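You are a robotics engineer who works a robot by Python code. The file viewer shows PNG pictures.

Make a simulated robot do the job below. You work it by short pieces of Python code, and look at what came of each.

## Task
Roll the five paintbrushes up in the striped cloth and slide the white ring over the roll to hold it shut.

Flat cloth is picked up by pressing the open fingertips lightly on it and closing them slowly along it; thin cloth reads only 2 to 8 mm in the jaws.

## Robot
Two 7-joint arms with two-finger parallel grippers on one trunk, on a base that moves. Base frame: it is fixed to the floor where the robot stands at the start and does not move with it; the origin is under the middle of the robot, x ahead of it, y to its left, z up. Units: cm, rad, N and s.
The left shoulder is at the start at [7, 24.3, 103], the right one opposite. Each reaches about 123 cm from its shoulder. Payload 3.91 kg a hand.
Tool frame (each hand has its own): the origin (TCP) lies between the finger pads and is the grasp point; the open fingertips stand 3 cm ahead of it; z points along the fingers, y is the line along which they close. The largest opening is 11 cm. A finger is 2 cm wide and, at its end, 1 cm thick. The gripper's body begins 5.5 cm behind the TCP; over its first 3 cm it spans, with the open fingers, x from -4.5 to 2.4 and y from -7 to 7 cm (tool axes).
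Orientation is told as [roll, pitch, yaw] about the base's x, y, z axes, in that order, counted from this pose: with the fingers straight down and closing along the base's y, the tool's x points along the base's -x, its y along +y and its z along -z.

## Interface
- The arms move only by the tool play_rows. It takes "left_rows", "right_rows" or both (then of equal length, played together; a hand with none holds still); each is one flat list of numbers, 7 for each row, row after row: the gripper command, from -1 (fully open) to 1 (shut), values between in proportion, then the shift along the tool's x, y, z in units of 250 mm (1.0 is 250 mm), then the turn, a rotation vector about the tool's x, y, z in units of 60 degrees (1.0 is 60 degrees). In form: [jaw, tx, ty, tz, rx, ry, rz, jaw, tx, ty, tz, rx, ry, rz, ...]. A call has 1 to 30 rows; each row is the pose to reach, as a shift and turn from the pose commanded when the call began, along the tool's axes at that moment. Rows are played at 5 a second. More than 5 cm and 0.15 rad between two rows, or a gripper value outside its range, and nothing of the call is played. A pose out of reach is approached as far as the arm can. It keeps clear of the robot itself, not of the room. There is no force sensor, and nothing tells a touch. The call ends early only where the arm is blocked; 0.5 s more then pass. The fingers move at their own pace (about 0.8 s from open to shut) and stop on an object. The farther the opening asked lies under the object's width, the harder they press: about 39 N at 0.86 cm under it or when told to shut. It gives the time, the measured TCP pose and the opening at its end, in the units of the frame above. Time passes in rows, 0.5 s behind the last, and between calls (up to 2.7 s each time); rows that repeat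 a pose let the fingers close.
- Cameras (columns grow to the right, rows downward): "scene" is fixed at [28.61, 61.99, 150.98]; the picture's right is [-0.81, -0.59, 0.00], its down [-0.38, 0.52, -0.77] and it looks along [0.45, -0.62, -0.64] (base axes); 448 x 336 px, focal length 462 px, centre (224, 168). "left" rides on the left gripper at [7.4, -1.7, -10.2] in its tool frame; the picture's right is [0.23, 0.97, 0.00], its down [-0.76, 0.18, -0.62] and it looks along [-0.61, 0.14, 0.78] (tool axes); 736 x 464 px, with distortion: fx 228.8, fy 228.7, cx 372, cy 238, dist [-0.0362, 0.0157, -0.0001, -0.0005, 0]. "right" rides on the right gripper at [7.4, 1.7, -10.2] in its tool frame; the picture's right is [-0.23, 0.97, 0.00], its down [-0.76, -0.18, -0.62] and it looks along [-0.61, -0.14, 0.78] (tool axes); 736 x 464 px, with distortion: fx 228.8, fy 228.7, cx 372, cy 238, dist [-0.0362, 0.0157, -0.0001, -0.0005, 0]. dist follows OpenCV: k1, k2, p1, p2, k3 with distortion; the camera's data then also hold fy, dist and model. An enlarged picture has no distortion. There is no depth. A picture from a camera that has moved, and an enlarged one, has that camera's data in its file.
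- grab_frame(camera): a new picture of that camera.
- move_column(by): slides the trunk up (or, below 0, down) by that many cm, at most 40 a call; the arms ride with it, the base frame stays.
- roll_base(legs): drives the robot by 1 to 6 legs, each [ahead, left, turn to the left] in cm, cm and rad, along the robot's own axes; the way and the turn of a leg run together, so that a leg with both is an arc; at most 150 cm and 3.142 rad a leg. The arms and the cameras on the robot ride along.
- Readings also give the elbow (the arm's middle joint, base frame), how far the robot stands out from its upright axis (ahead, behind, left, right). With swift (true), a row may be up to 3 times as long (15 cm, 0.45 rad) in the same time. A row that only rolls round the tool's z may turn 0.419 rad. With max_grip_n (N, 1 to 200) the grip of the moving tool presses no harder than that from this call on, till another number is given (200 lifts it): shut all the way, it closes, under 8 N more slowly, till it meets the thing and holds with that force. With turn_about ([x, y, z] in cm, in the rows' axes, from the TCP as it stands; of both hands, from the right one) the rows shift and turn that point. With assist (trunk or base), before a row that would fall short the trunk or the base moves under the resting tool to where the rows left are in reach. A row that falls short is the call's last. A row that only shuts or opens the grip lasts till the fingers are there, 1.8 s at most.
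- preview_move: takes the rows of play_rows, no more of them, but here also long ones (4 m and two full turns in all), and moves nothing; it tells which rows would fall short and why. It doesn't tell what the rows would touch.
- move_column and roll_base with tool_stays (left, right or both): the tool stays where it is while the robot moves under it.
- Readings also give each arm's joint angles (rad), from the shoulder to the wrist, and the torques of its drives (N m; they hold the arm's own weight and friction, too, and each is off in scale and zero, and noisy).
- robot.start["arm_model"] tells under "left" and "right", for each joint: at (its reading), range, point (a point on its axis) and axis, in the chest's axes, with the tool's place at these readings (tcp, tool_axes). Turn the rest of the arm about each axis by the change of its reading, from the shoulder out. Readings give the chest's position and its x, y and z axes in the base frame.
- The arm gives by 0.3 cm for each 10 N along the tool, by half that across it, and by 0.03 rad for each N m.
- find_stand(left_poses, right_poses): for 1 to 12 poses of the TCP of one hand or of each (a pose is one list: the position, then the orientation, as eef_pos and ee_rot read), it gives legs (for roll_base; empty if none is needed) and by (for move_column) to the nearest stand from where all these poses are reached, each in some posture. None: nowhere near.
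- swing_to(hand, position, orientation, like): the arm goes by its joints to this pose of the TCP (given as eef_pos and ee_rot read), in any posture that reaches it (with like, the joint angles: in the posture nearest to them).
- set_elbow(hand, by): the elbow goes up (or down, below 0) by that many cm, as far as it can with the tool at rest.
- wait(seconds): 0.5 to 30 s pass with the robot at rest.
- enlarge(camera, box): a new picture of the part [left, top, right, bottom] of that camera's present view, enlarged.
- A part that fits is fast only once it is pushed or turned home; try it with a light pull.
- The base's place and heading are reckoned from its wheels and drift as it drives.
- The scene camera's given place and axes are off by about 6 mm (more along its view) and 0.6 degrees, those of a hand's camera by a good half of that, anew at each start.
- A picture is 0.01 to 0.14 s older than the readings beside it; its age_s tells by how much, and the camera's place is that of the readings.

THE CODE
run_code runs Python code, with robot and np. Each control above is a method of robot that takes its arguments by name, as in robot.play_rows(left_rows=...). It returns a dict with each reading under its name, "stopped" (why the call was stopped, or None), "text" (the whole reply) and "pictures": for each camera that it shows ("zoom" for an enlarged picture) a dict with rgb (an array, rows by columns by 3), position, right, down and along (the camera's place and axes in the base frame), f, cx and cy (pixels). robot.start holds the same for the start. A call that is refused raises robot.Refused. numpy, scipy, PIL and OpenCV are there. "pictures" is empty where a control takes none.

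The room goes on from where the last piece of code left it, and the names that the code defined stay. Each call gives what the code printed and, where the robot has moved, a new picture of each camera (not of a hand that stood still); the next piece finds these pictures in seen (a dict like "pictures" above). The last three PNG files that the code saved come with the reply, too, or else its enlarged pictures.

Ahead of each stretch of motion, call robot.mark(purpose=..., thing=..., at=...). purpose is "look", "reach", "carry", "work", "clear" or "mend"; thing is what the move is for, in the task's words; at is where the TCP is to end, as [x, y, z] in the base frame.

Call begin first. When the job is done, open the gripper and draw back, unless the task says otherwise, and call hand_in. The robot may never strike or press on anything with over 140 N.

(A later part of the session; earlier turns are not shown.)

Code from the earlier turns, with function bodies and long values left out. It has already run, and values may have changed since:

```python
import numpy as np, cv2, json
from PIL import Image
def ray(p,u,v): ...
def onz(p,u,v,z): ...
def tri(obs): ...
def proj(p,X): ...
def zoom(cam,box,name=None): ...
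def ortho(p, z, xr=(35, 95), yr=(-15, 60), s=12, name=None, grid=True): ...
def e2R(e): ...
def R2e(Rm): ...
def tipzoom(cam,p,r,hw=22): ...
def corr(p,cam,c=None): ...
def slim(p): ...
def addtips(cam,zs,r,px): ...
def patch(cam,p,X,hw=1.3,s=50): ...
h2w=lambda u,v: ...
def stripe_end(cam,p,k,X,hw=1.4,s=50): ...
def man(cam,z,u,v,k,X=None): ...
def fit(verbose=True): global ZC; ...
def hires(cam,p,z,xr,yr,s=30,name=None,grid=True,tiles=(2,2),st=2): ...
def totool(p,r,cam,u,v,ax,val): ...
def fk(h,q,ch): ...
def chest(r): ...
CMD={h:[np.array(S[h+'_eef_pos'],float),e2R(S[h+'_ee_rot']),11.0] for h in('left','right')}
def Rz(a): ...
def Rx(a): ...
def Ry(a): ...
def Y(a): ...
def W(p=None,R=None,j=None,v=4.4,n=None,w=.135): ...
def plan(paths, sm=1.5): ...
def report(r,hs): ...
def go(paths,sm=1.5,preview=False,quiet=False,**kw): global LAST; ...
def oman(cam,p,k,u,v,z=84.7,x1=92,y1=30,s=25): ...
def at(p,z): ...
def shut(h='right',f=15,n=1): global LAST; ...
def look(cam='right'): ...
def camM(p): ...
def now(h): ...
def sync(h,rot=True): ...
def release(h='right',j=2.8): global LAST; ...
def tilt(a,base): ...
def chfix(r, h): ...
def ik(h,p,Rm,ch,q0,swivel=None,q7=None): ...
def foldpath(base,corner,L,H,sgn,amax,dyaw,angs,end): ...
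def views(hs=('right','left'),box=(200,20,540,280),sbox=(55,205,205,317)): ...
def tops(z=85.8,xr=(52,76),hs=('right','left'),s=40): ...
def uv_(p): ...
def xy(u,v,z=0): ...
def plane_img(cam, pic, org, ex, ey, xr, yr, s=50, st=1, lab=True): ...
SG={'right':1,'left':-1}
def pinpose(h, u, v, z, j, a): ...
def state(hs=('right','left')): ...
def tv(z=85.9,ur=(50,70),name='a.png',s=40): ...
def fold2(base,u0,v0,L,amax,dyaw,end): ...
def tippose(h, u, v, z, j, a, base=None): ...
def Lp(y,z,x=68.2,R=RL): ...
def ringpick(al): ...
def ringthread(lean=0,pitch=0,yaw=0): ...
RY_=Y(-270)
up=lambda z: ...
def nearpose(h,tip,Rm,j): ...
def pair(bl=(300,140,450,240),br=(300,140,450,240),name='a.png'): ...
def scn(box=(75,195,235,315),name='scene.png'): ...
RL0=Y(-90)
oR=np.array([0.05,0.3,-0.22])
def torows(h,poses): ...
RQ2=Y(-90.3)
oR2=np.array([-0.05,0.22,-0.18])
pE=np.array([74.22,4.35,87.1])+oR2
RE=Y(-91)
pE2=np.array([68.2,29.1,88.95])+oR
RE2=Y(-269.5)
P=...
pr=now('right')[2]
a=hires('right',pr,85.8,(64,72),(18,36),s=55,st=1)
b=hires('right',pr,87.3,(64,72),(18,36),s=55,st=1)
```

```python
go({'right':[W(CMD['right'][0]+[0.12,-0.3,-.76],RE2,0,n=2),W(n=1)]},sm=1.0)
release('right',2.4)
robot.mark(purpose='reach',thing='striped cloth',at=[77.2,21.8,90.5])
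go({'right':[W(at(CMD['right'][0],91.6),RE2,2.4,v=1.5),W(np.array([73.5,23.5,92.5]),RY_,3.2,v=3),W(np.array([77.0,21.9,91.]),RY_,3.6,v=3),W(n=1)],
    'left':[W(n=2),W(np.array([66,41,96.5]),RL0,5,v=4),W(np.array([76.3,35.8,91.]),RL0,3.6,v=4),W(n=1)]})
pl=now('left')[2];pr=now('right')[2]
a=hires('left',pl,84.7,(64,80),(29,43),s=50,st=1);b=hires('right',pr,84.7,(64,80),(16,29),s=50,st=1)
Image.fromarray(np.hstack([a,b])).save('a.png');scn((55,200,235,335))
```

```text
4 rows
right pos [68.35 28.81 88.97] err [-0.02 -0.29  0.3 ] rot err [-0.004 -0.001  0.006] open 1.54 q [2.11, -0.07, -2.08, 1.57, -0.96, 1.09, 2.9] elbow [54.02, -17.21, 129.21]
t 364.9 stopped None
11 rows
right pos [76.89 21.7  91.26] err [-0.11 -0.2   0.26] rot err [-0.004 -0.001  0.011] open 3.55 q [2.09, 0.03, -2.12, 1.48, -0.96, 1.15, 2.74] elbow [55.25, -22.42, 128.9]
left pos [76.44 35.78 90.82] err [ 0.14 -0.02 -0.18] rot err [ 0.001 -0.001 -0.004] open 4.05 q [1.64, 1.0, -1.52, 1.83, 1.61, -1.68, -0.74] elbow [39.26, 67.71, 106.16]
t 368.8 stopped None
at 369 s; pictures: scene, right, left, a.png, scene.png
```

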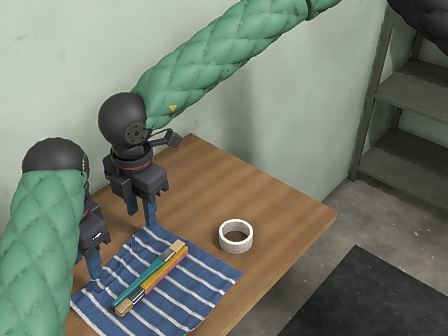

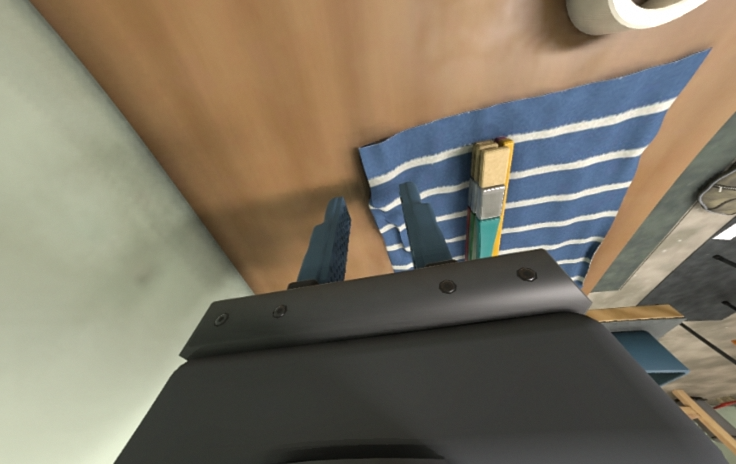

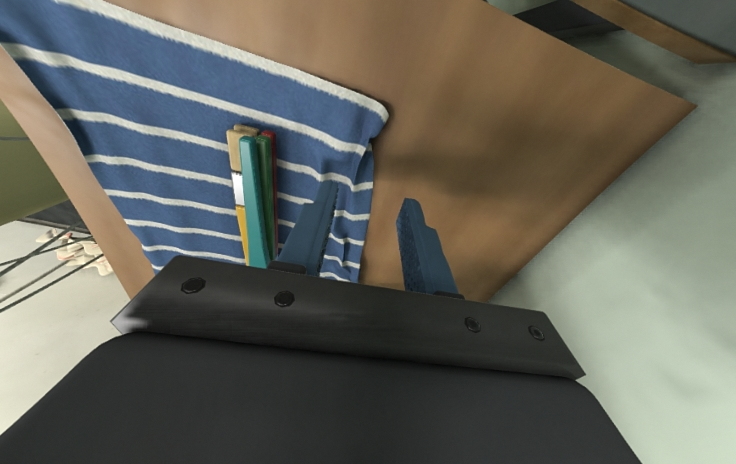

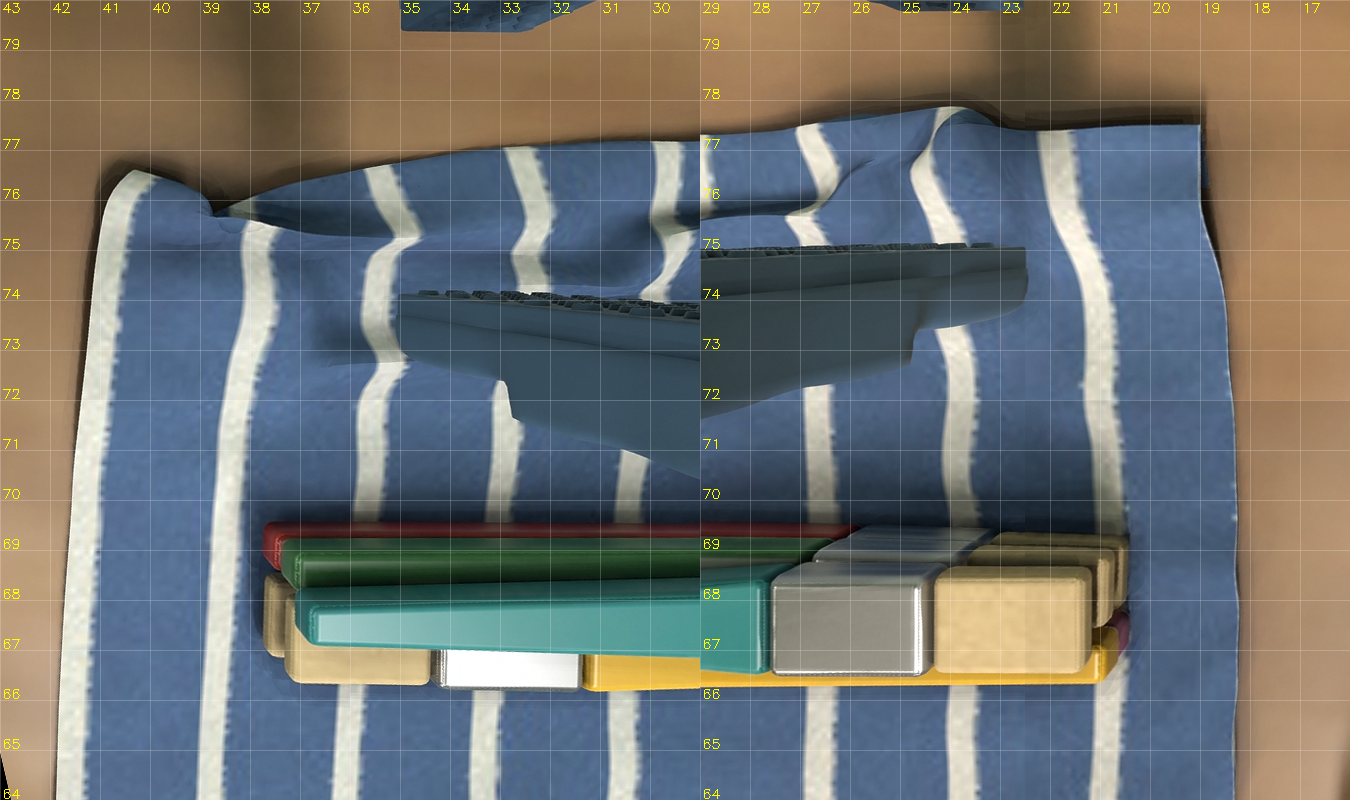

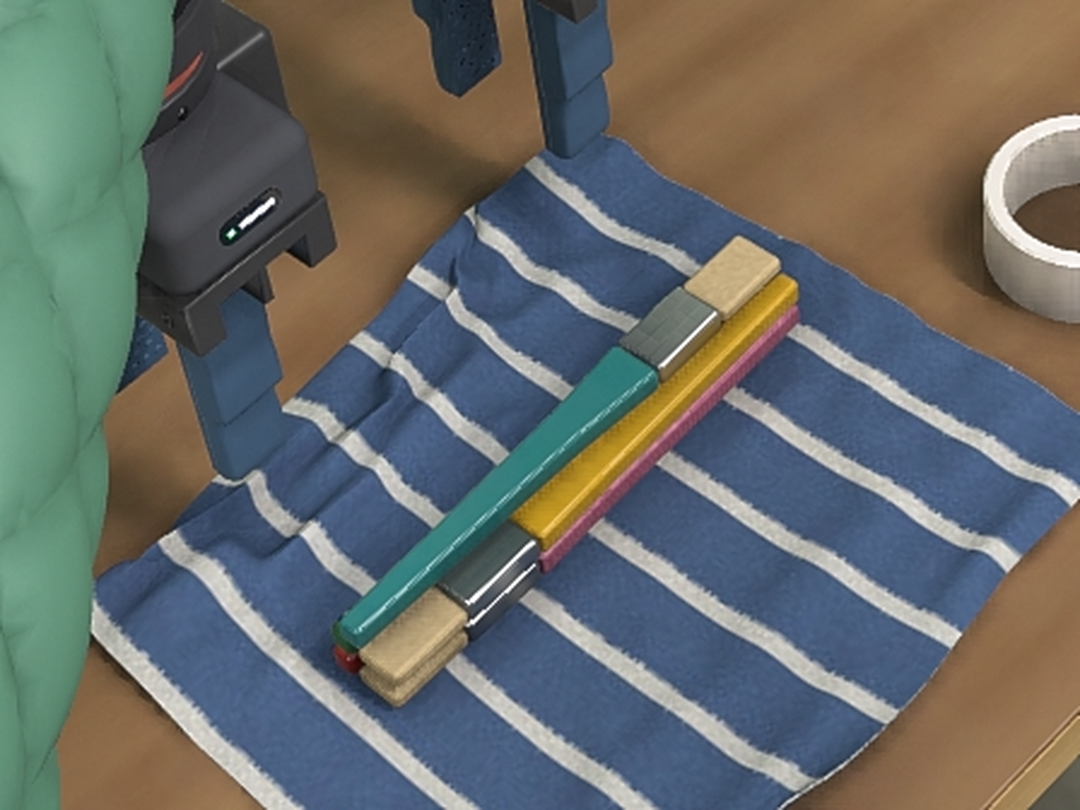

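```python
zl=zoom('left',[325,95,415,200]);zl2=zoom('left',[320,170,400,285]);zr=zoom('right',[345,135,430,275])
Image.fromarray(np.vstack([zl['rgb'],zl2['rgb']])).save('a.png');Image.fromarray(zr['rgb']).resize((1472,922),Image.LANCZOS).save('b.png')
zs=zoom('scene',[85,215,165,290]);Image.fromarray(up(zs)).save('c.png')
```

```text
at 369 s; pictures: a.png, b.png, c.png
```

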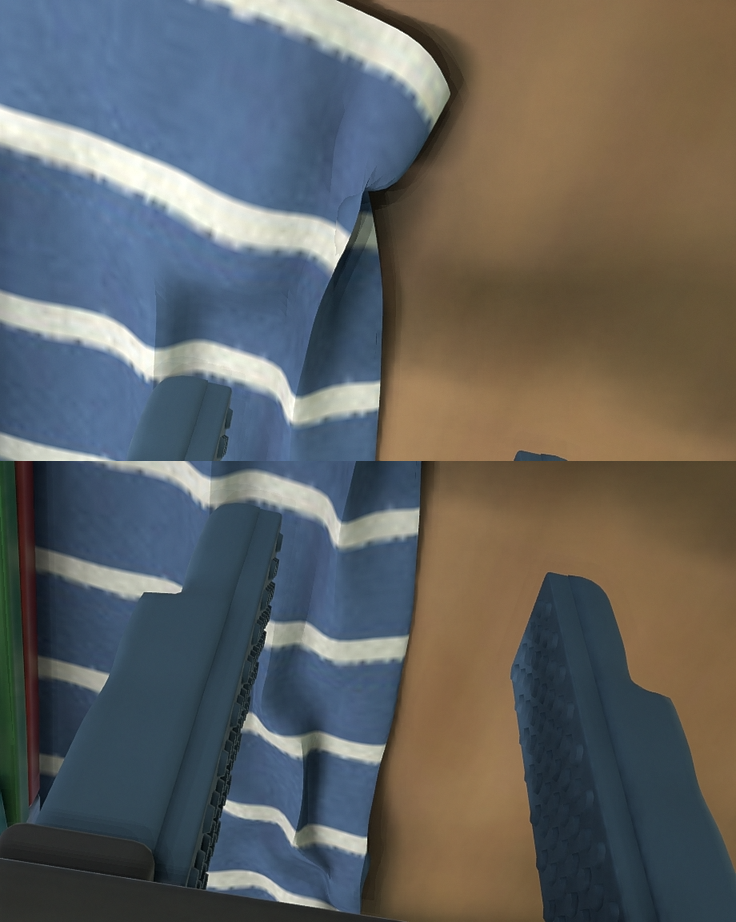

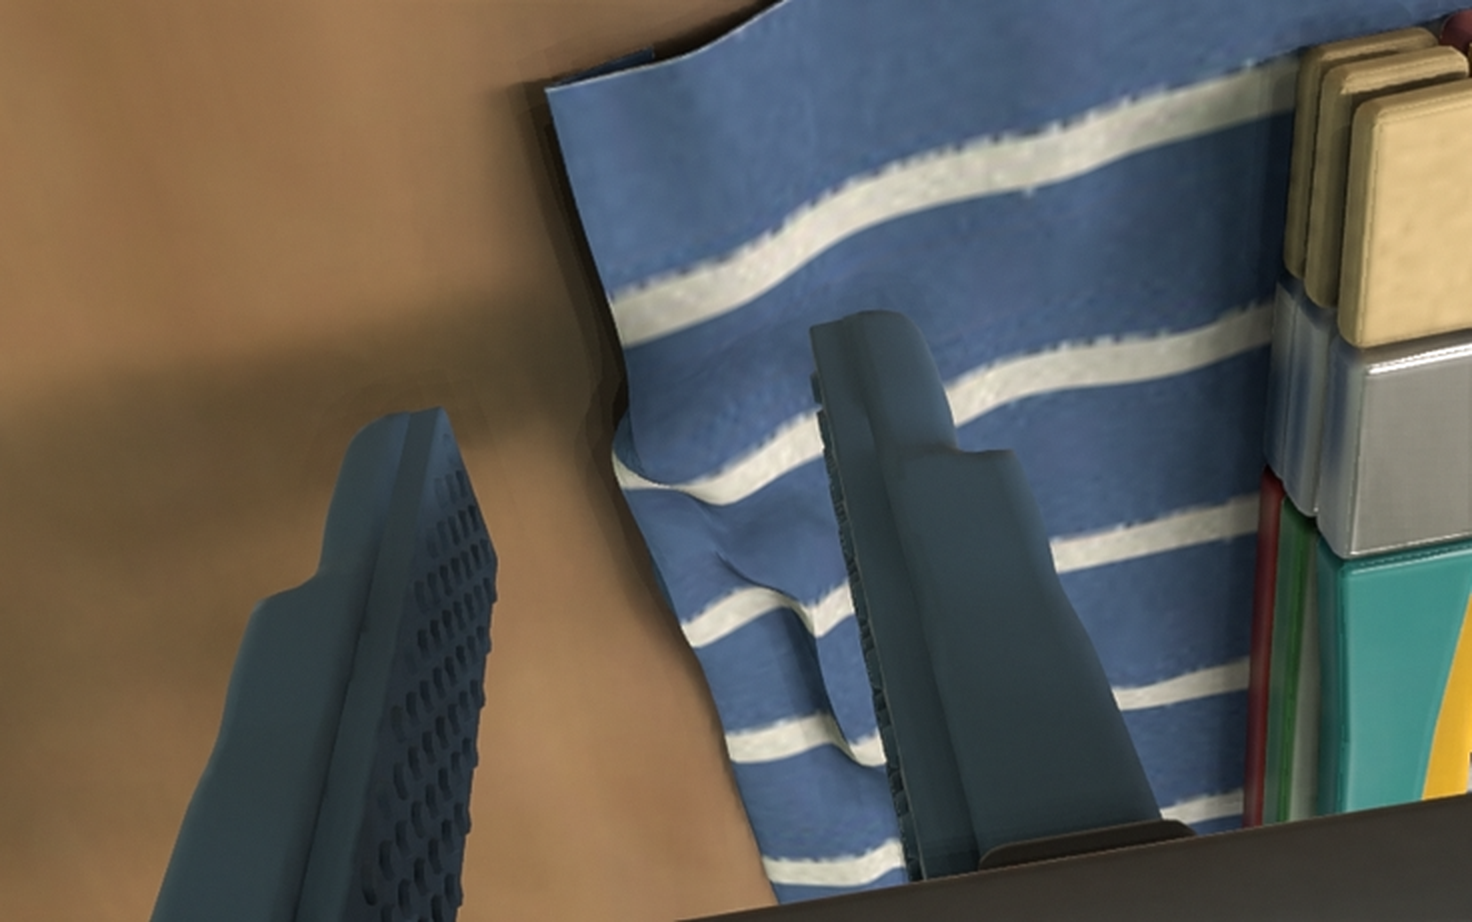

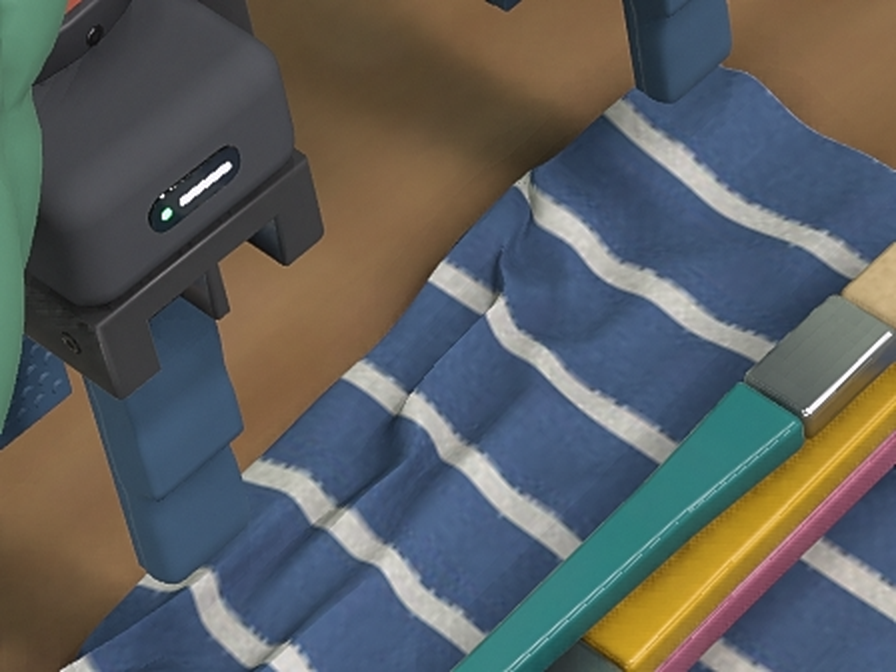

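```python
oR=np.array([0.08,0.25,-0.22]);oL=np.array([-0.05,0.12,0.08])
ra=nearpose('right',[75.65,21.3,84.22],RY_,3.0)+oR;rb=nearpose('right',[75.8,21.3,84.28],RY_,0.4)+oR
la=nearpose('left',[75.15,34.7,84.22],RL0,3.0)+oL;lb=nearpose('left',[75.3,34.7,84.28],RL0,0.4)+oL
robot.mark(purpose='reach',thing='striped cloth',at=list(rb))
go({'right':[W(ra+[0,0,1.5],RY_,3.0,v=1.5),W(ra,RY_,3.0,v=.7),W(n=1),W(rb,RY_,0.4,n=7)],
    'left':[W(la+[0,0,1.5],RL0,3.0,v=1.5),W(la,RL0,3.0,v=.7),W(n=1),W(lb,RL0,0.4,n=7)]},sm=1.0,quiet=True,max_grip_n=12)
shut(['right','left'],12)
pair((290,110,450,240),(290,110,450,240));scn((55,200,235,335))
```

```text
right pos [76.04 21.41 87.32] err [-0.04 -0.14  0.26] rot err [-0.     0.001  0.007] open 0.21 q [2.06, 0.03, -2.14, 1.52, -0.99, 1.09, 2.77] elbow [55.76, -22.39, 127.4]
left pos [75.36 34.57 87.3 ] err [-0.09 -0.25 -0.06] rot err [ 0.005 -0.001 -0.002] open 0.22 q [1.59, 1.0, -1.52, 1.87, 1.58, -1.64, -0.71] elbow [39.37, 67.97, 104.71]
t 372.9 stopped None
at 373 s; pictures: scene, right, left, a.png, scene.png
```

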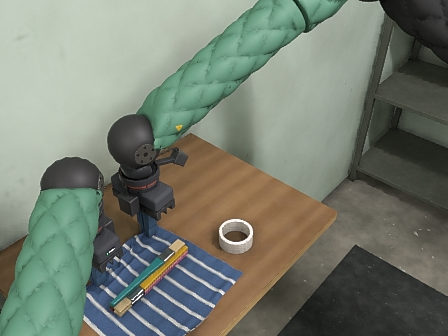

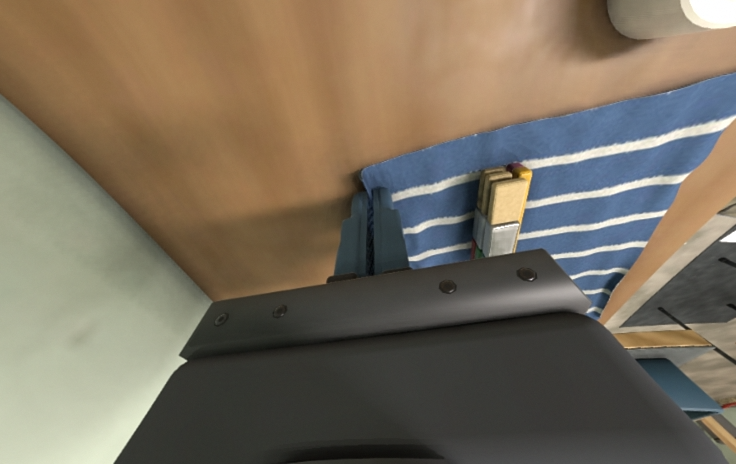

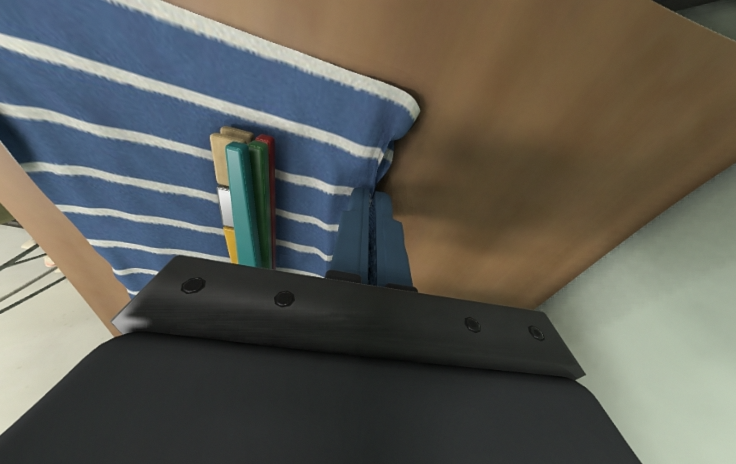

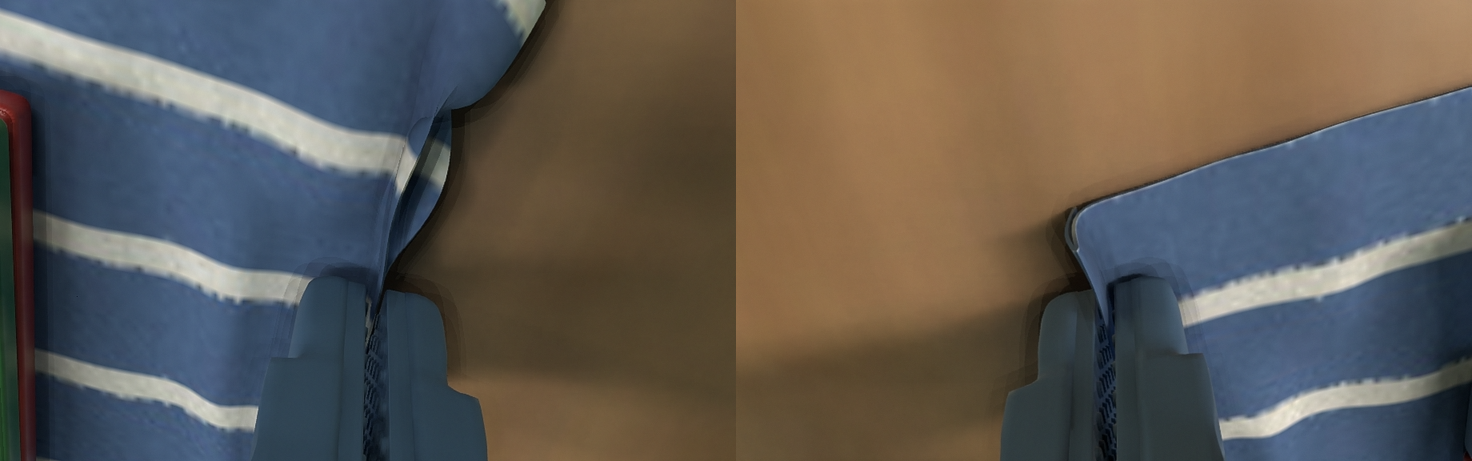

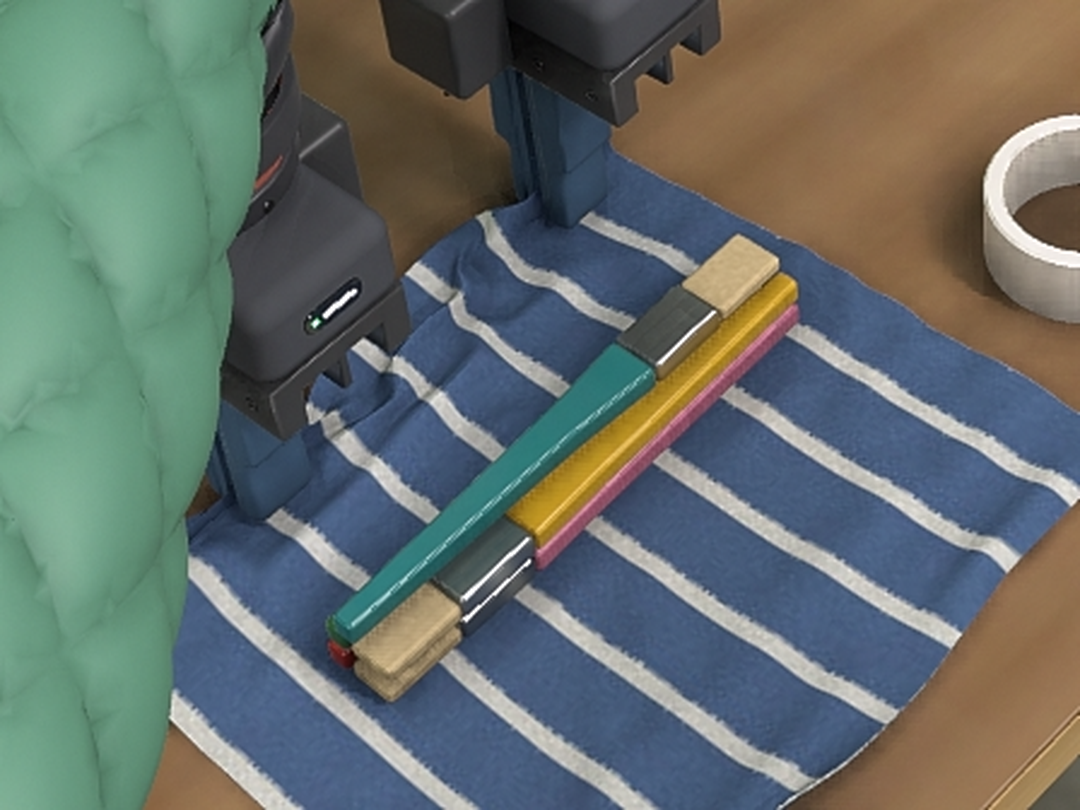

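```python
def tipW(h,x,y,z,Rm,j=0,**k): return W(np.array([x,y,z])-Rm@np.array([0,0,3.])+(oR if h=='right' else oL),Rm,j,**k)
robot.mark(purpose='work',thing='striped cloth',at=[69.3,21.1,93.1])
go({'right':[tipW('right',x,y,z,RY_,v=1.1) for x,y,z in [(75.4,21.3,86.2),(73.7,21.2,88.5),(71.4,21.1,89.8),(69.4,21.1,90.1)]],
    'left':[tipW('left',x,y,z,RL0,v=1.1) for x,y,z in [(74.9,34.8,86.0),(73.4,35.,88.2),(71.3,35.2,89.4),(69.5,35.2,89.7)]]})
pair((290,90,450,240),(290,110,450,240));scn((75,200,235,320))
```

```text
11 rows
right pos [69.48 21.08 93.02] err [ 0.   -0.27  0.14] rot err [ 0.002 -0.001  0.007] open 0.23 q [2.17, 0.07, -2.1, 1.67, -0.95, 1.1, 2.86] elbow [52.62, -24.71, 132.77]
left pos [69.46 35.21 92.64] err [ 0.01 -0.11 -0.14] rot err [ 0.003 -0.001 -0.002] open 0.23 q [1.65, 1.08, -1.48, 2.0, 1.65, -1.71, -0.65] elbow [35.88, 69.84, 106.29]
t 375.6 stopped None
at 376 s; pictures: scene, right, left, a.png, scene.png
```

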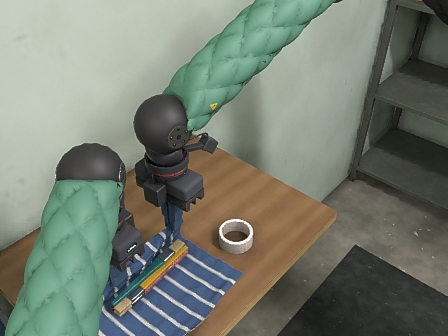

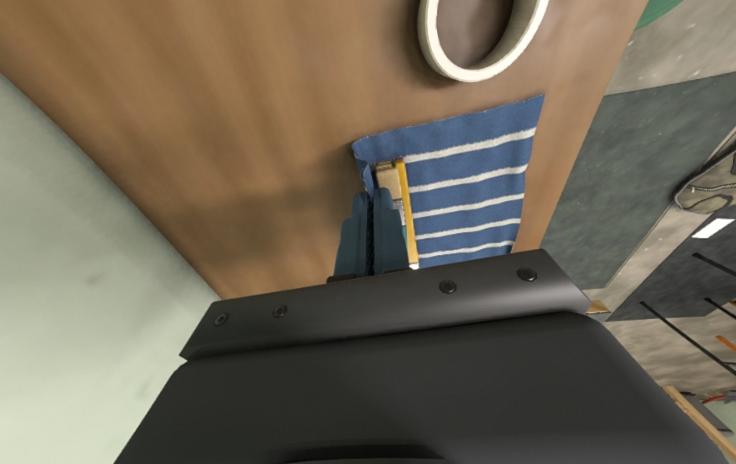

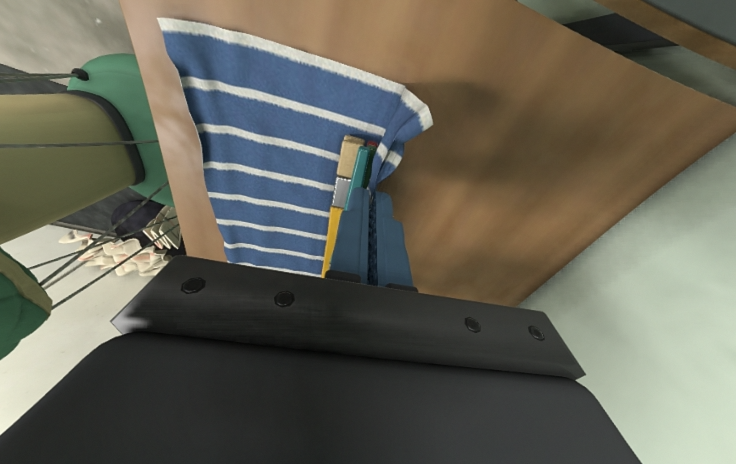

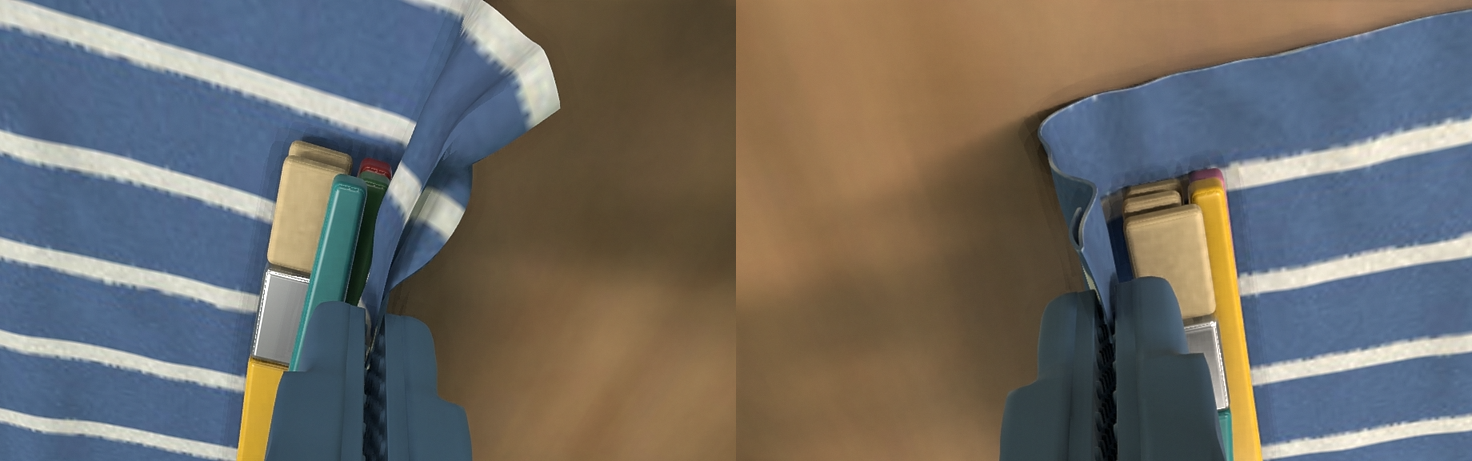

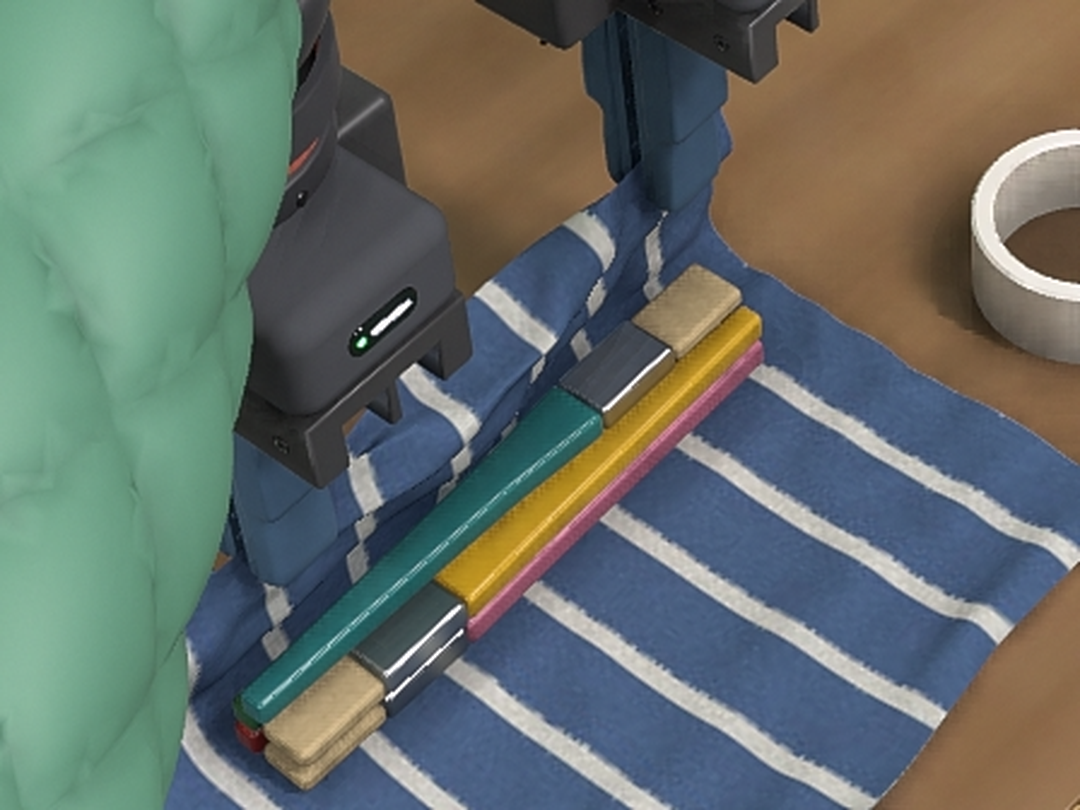

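```python
print(now('right')[0],now('left')[0])
robot.mark(purpose='work',thing='striped cloth',at=[65.6,21.1,90.3])
go({'right':[tipW('right',x,y,z,Y(a),v=.9) for x,y,z,a in [(67.6,21.1,89.6,-269),(66.2,21.1,88.6,-268),(65.5,21.1,87.4,-267)]]+[W(n=1)],
    'left':[tipW('left',x,y,z,RL0,v=.9) for x,y,z in [(67.9,35.3,89.3),(66.6,35.3,88.4),(65.9,35.3,87.4)]]+[W(n=1)]})
pair((310,80,470,230),(270,100,430,240));scn((75,200,235,320))
```

```text
[69.39371654 21.18902188 93.12949424] [69.48180892 35.13952799 92.82282114]
9 rows
right pos [65.47 20.9  90.35] err [-0.11 -0.45  0.17] rot err [ 0.007 -0.003  0.008] open 0.22 q [2.18, 0.06, -2.1, 1.76, -0.99, 1.03, 2.89] elbow [52.64, -24.32, 132.48]
left pos [65.97 35.47 90.42] err [ 0.12  0.05 -0.06] rot err [ 0.005 -0.001 -0.002] open 0.23 q [1.65, 1.13, -1.52, 2.09, 1.64, -1.68, -0.61] elbow [33.31, 71.6, 105.48]
t 377.4 stopped None
at 377 s; pictures: scene, right, left, a.png, scene.png
```

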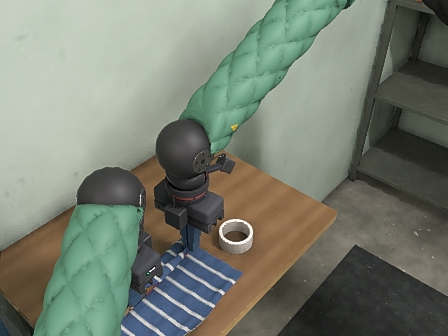

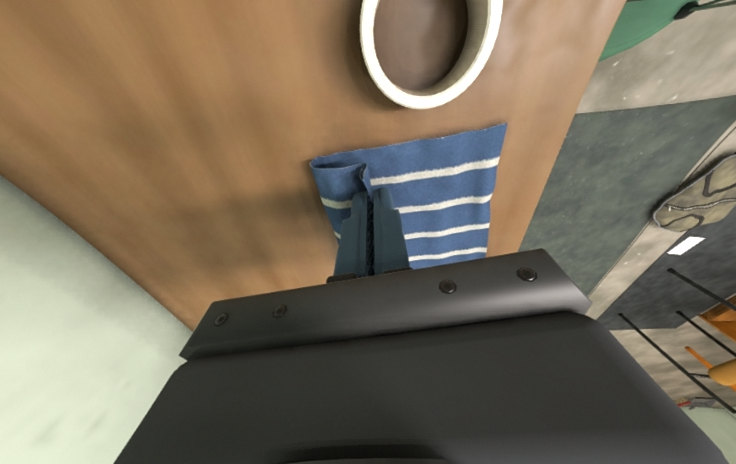

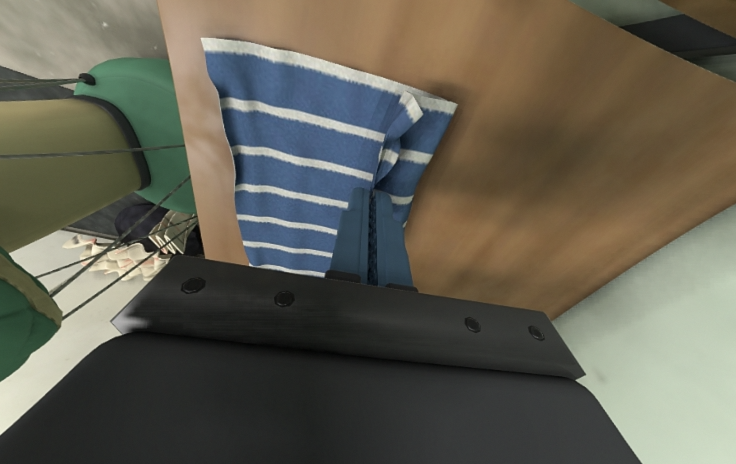

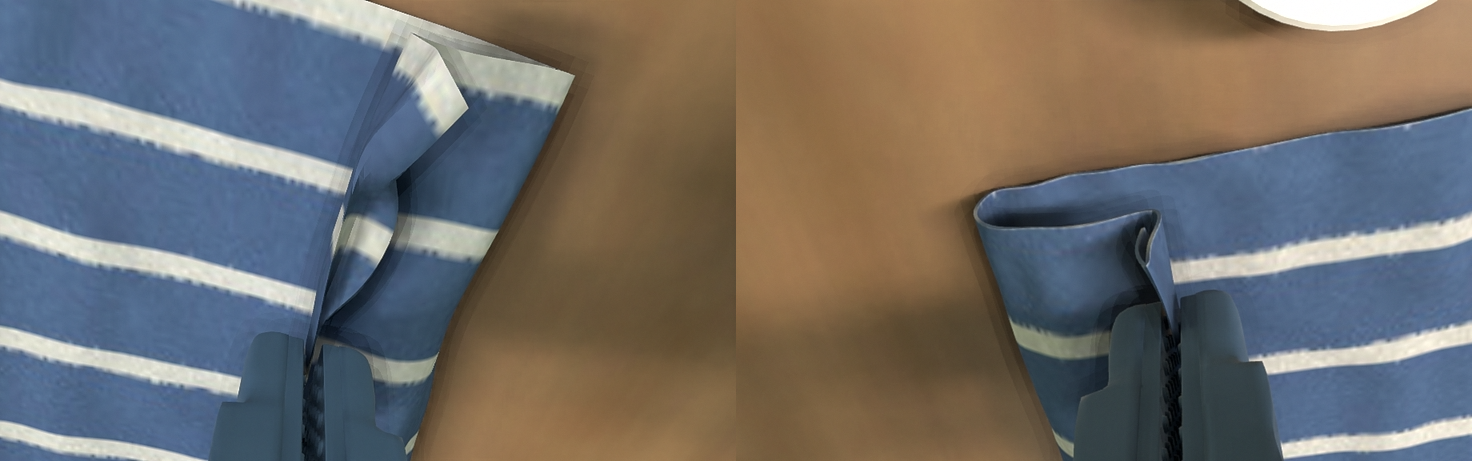

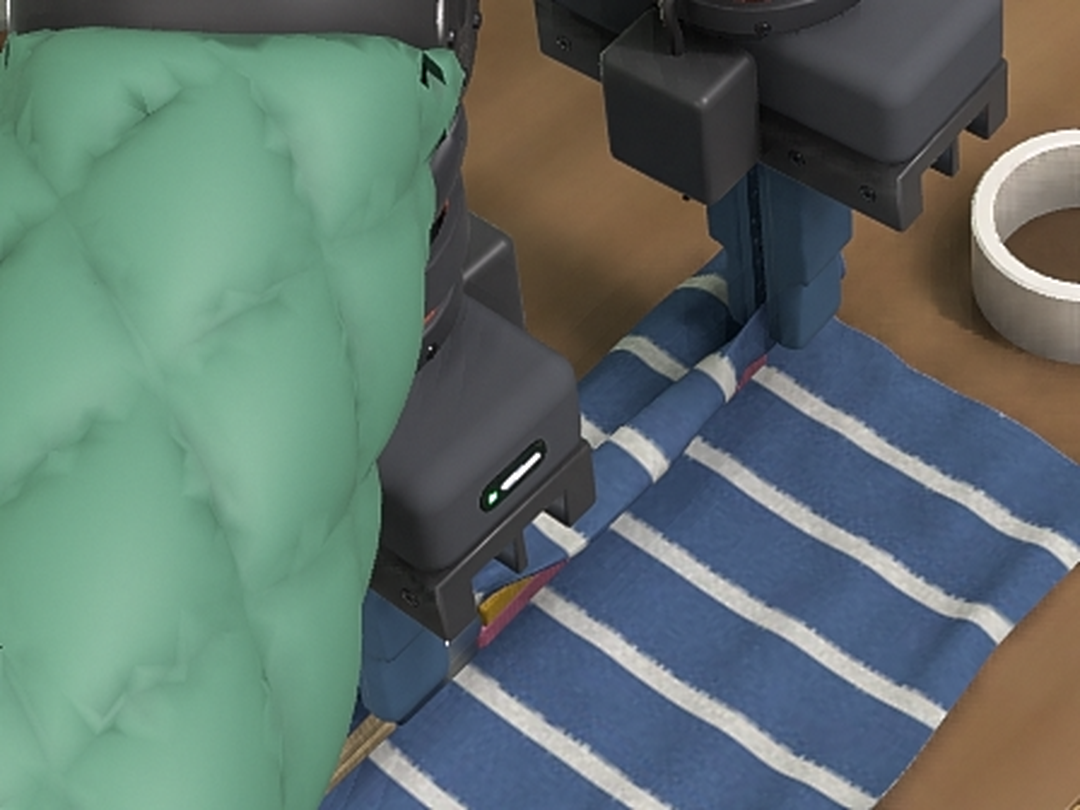

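```python
pl=now('left')[2];pr=now('right')[2]
a=hires('left',pl,85.5,(61,73),(30,44),s=50,st=1);b=hires('right',pr,85.5,(61,73),(16,28),s=50,st=1)
Image.fromarray(np.hstack([a,b])).save('a.png')
zs=zoom('scene',[110,225,210,315]);Image.fromarray(up(zs)).save('c.png');cs=corr(zs,'scene')
```

```text
at 377 s; pictures: a.png, c.png
```

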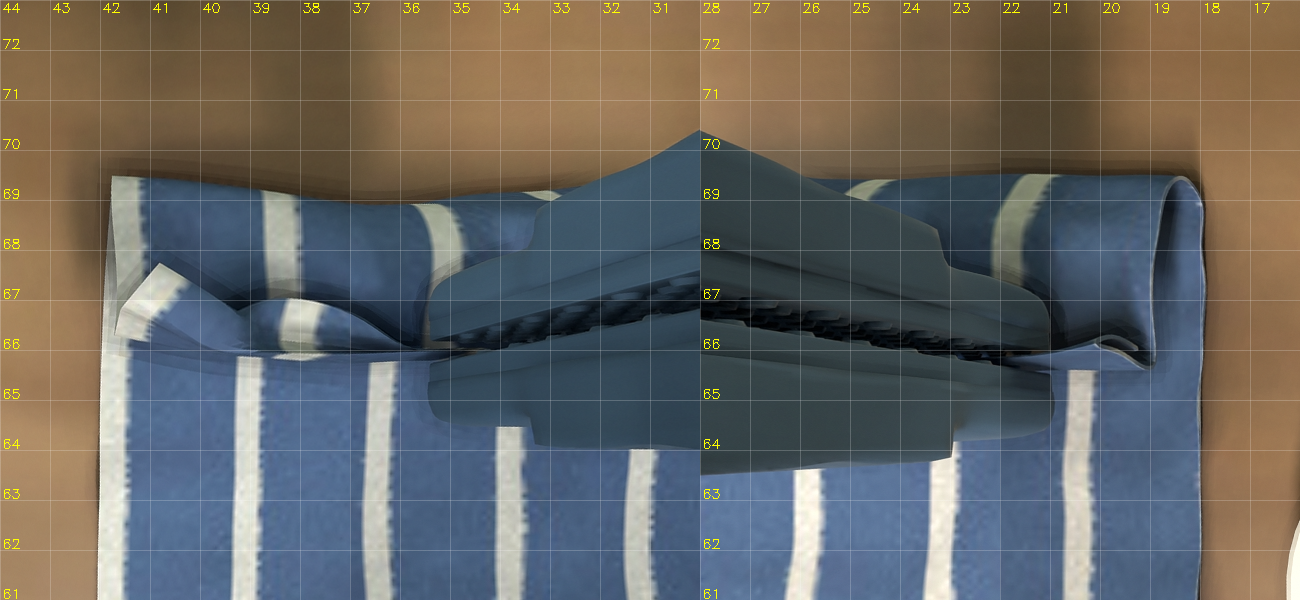

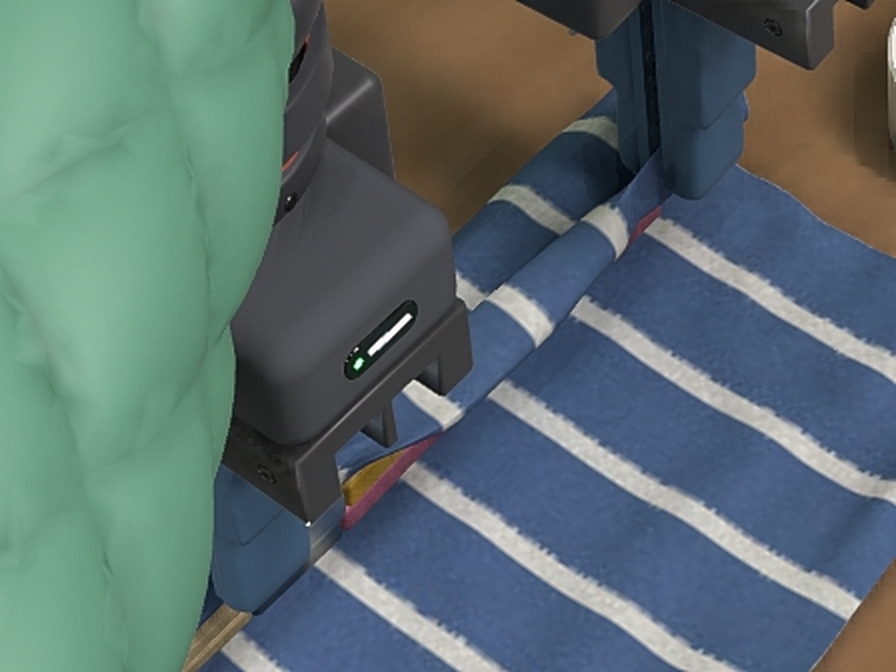

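```python
for u,v in [(345,530),(420,457),(658,222),(640,240),(252,618),(205,660)]:
    print(onz(cs,u/2,v/2,84.25).round(2))
print(now('right')[0],now('left')[0],CMD['right'][0],CMD['left'][0])
```

```text
[66.41 32.04 84.25]
[66.39 29.57 84.25]
[66.39 20.98 84.25]
[66.38 21.67 84.25]
[66.48 34.92 84.25]
[66.55 36.29 84.25]
[65.47428895 21.07466372 90.28433687] [65.81383562 35.46396984 90.4666681 ] [65.58 21.35 90.18] [65.85 35.42 90.48]
at 377 s; pictures: none, as the robot has not moved
```

```python
oR=np.array([0.1,0.28,-0.15]);oL=np.array([-0.02,0.0,0.03])
def farW(h,x,y,z,Rm,j,**k): return W(np.array([x,y,z])-Rm@np.array([0,-SG[h]*j/2,3.])+(oR if h=='right' else oL),Rm,j,**k)
def nearW(h,x,y,z,Rm,j,**k): return W(np.array([x,y,z])-Rm@np.array([0,SG[h]*j/2,3.])+(oR if h=='right' else oL),Rm,j,**k)
Ra=Y(-266)
robot.mark(purpose='work',thing='striped cloth',at=[63.3,21.5,88.0])
go({'right':[farW('right',65.55,21.1,87.35,Ra,1.2,n=2),farW('right',65.4,21.3,87.3,Ra,3.0,n=2),farW('right',64.75,21.6,87.1,Ra,3.0,n=2),farW('right',64.75,21.6,85.0,Ra,3.0,n=4),W(n=2)],
    'left':[farW('left',65.9,35.4,87.4,RL0,1.2,n=2),farW('left',65.7,35.5,87.3,RL0,3.0,n=2),farW('left',64.85,35.8,87.1,RL0,3.0,n=2),farW('left',64.85,35.8,85.0,RL0,3.0,n=4),W(n=2)]},sm=1.0)
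pair((330,80,510,240),(250,100,410,240));scn((75,200,235,320))
```

```text
13 rows
right pos [63.24 21.4  88.03] err [-0.11 -0.38  0.18] rot err [0.001 0.    0.007] open 3.05 q [2.17, 0.04, -2.12, 1.8, -1.01, 0.99, 2.92] elbow [52.65, -23.45, 132.68]
left pos [63.42 35.65 87.99] err [ 0.09 -0.15 -0.04] rot err [ 0.003 -0.002 -0.002] open 3.01 q [1.61, 1.17, -1.52, 2.14, 1.61, -1.65, -0.6] elbow [31.52, 72.62, 104.6]
t 380.4 stopped None
at 381 s; pictures: scene, right, left, a.png, scene.png
```

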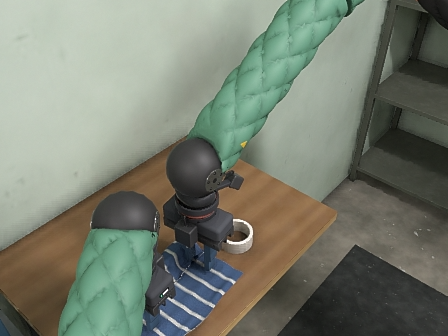

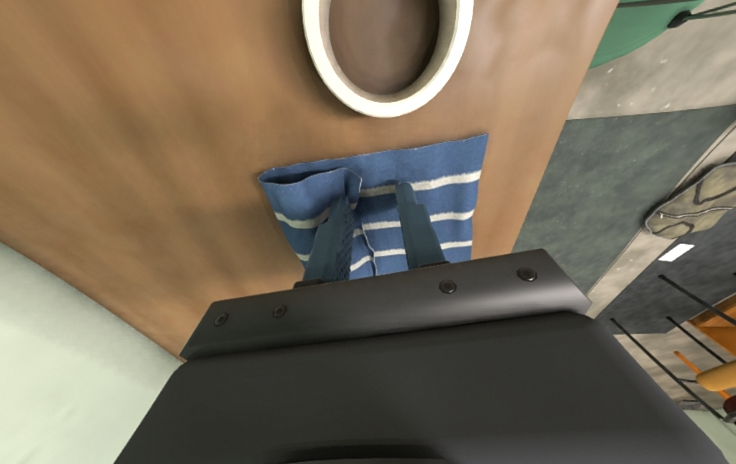

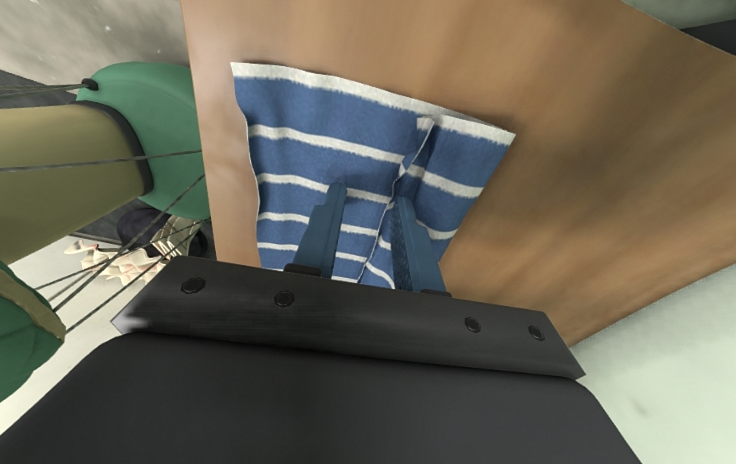

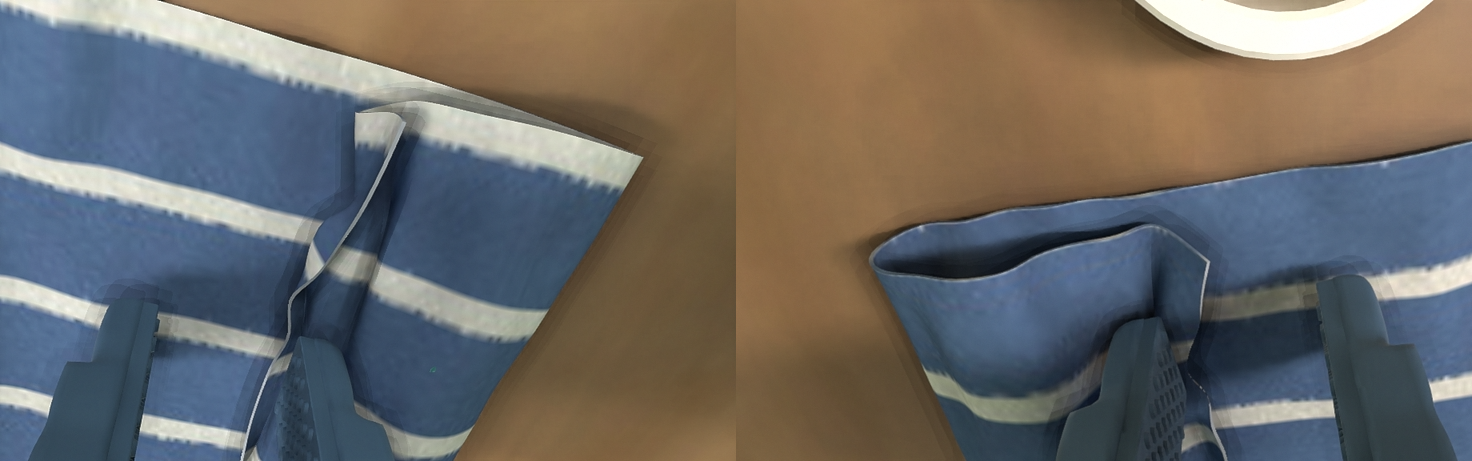

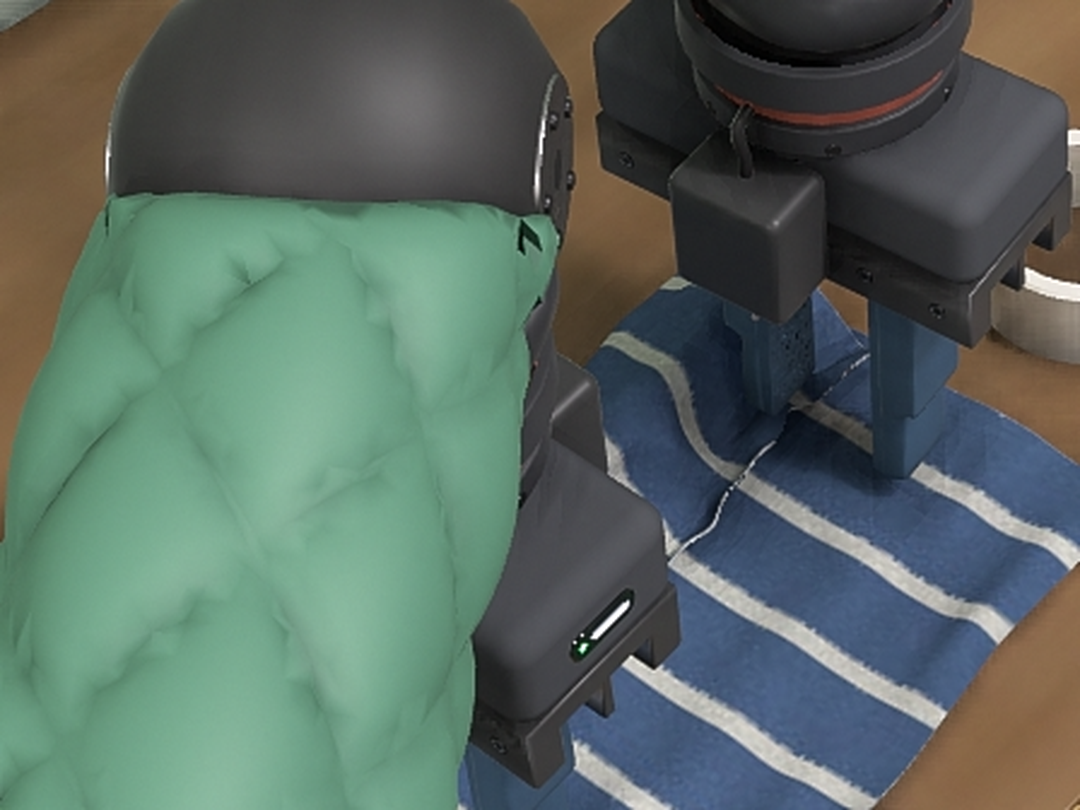

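```python
Rb=Y(-257)
robot.mark(purpose='reach',thing='striped cloth',at=[57.3,22,90])
P={'right':[farW('right',64.7,21.6,87.2,Ra,3.0,v=1.3),farW('right',62,21.8,87.8,Y(-262),3.2,v=2),farW('right',59.2,22.2,87.2,Rb,3.6,v=2),W(n=1)],
   'left':[farW('left',64.8,35.8,87.2,RL0,3.0,v=1.3),farW('left',62,35.6,87.8,RL0,3.2,v=2),farW('left',59.2,35.4,87.2,RL0,3.6,v=2),W(n=1)]}
go(P)
pl=now('left')[2];pr=now('right')[2]
a=hires('left',pl,84.3,(53,72),(28,44),s=42,st=1);b=hires('right',pr,84.3,(53,72),(16,30),s=42,st=1)
Image.fromarray(np.hstack([a,b])).save('a.png');pair((310,80,540,260),(210,100,430,260),'b.png');scn((75,200,255,335))
```

```text
8 rows
right pos [57.36 21.66 90.26] err [-0.19 -0.42  0.21] rot err [-0.002  0.003  0.002] open 3.63 q [2.21, 0.06, -2.06, 1.91, -1.02, 1.0, 2.87] elbow [51.48, -23.97, 134.64]
left pos [57.35 35.42 90.13] err [-0.03  0.02 -0.1 ] rot err [ 0.006  0.005 -0.004] open 3.57 q [1.63, 1.23, -1.49, 2.27, 1.66, -1.69, -0.53] elbow [28.12, 73.85, 105.41]
t 382.9 stopped None
at 383 s; pictures: scene, right, left, a.png, b.png, scene.png
```

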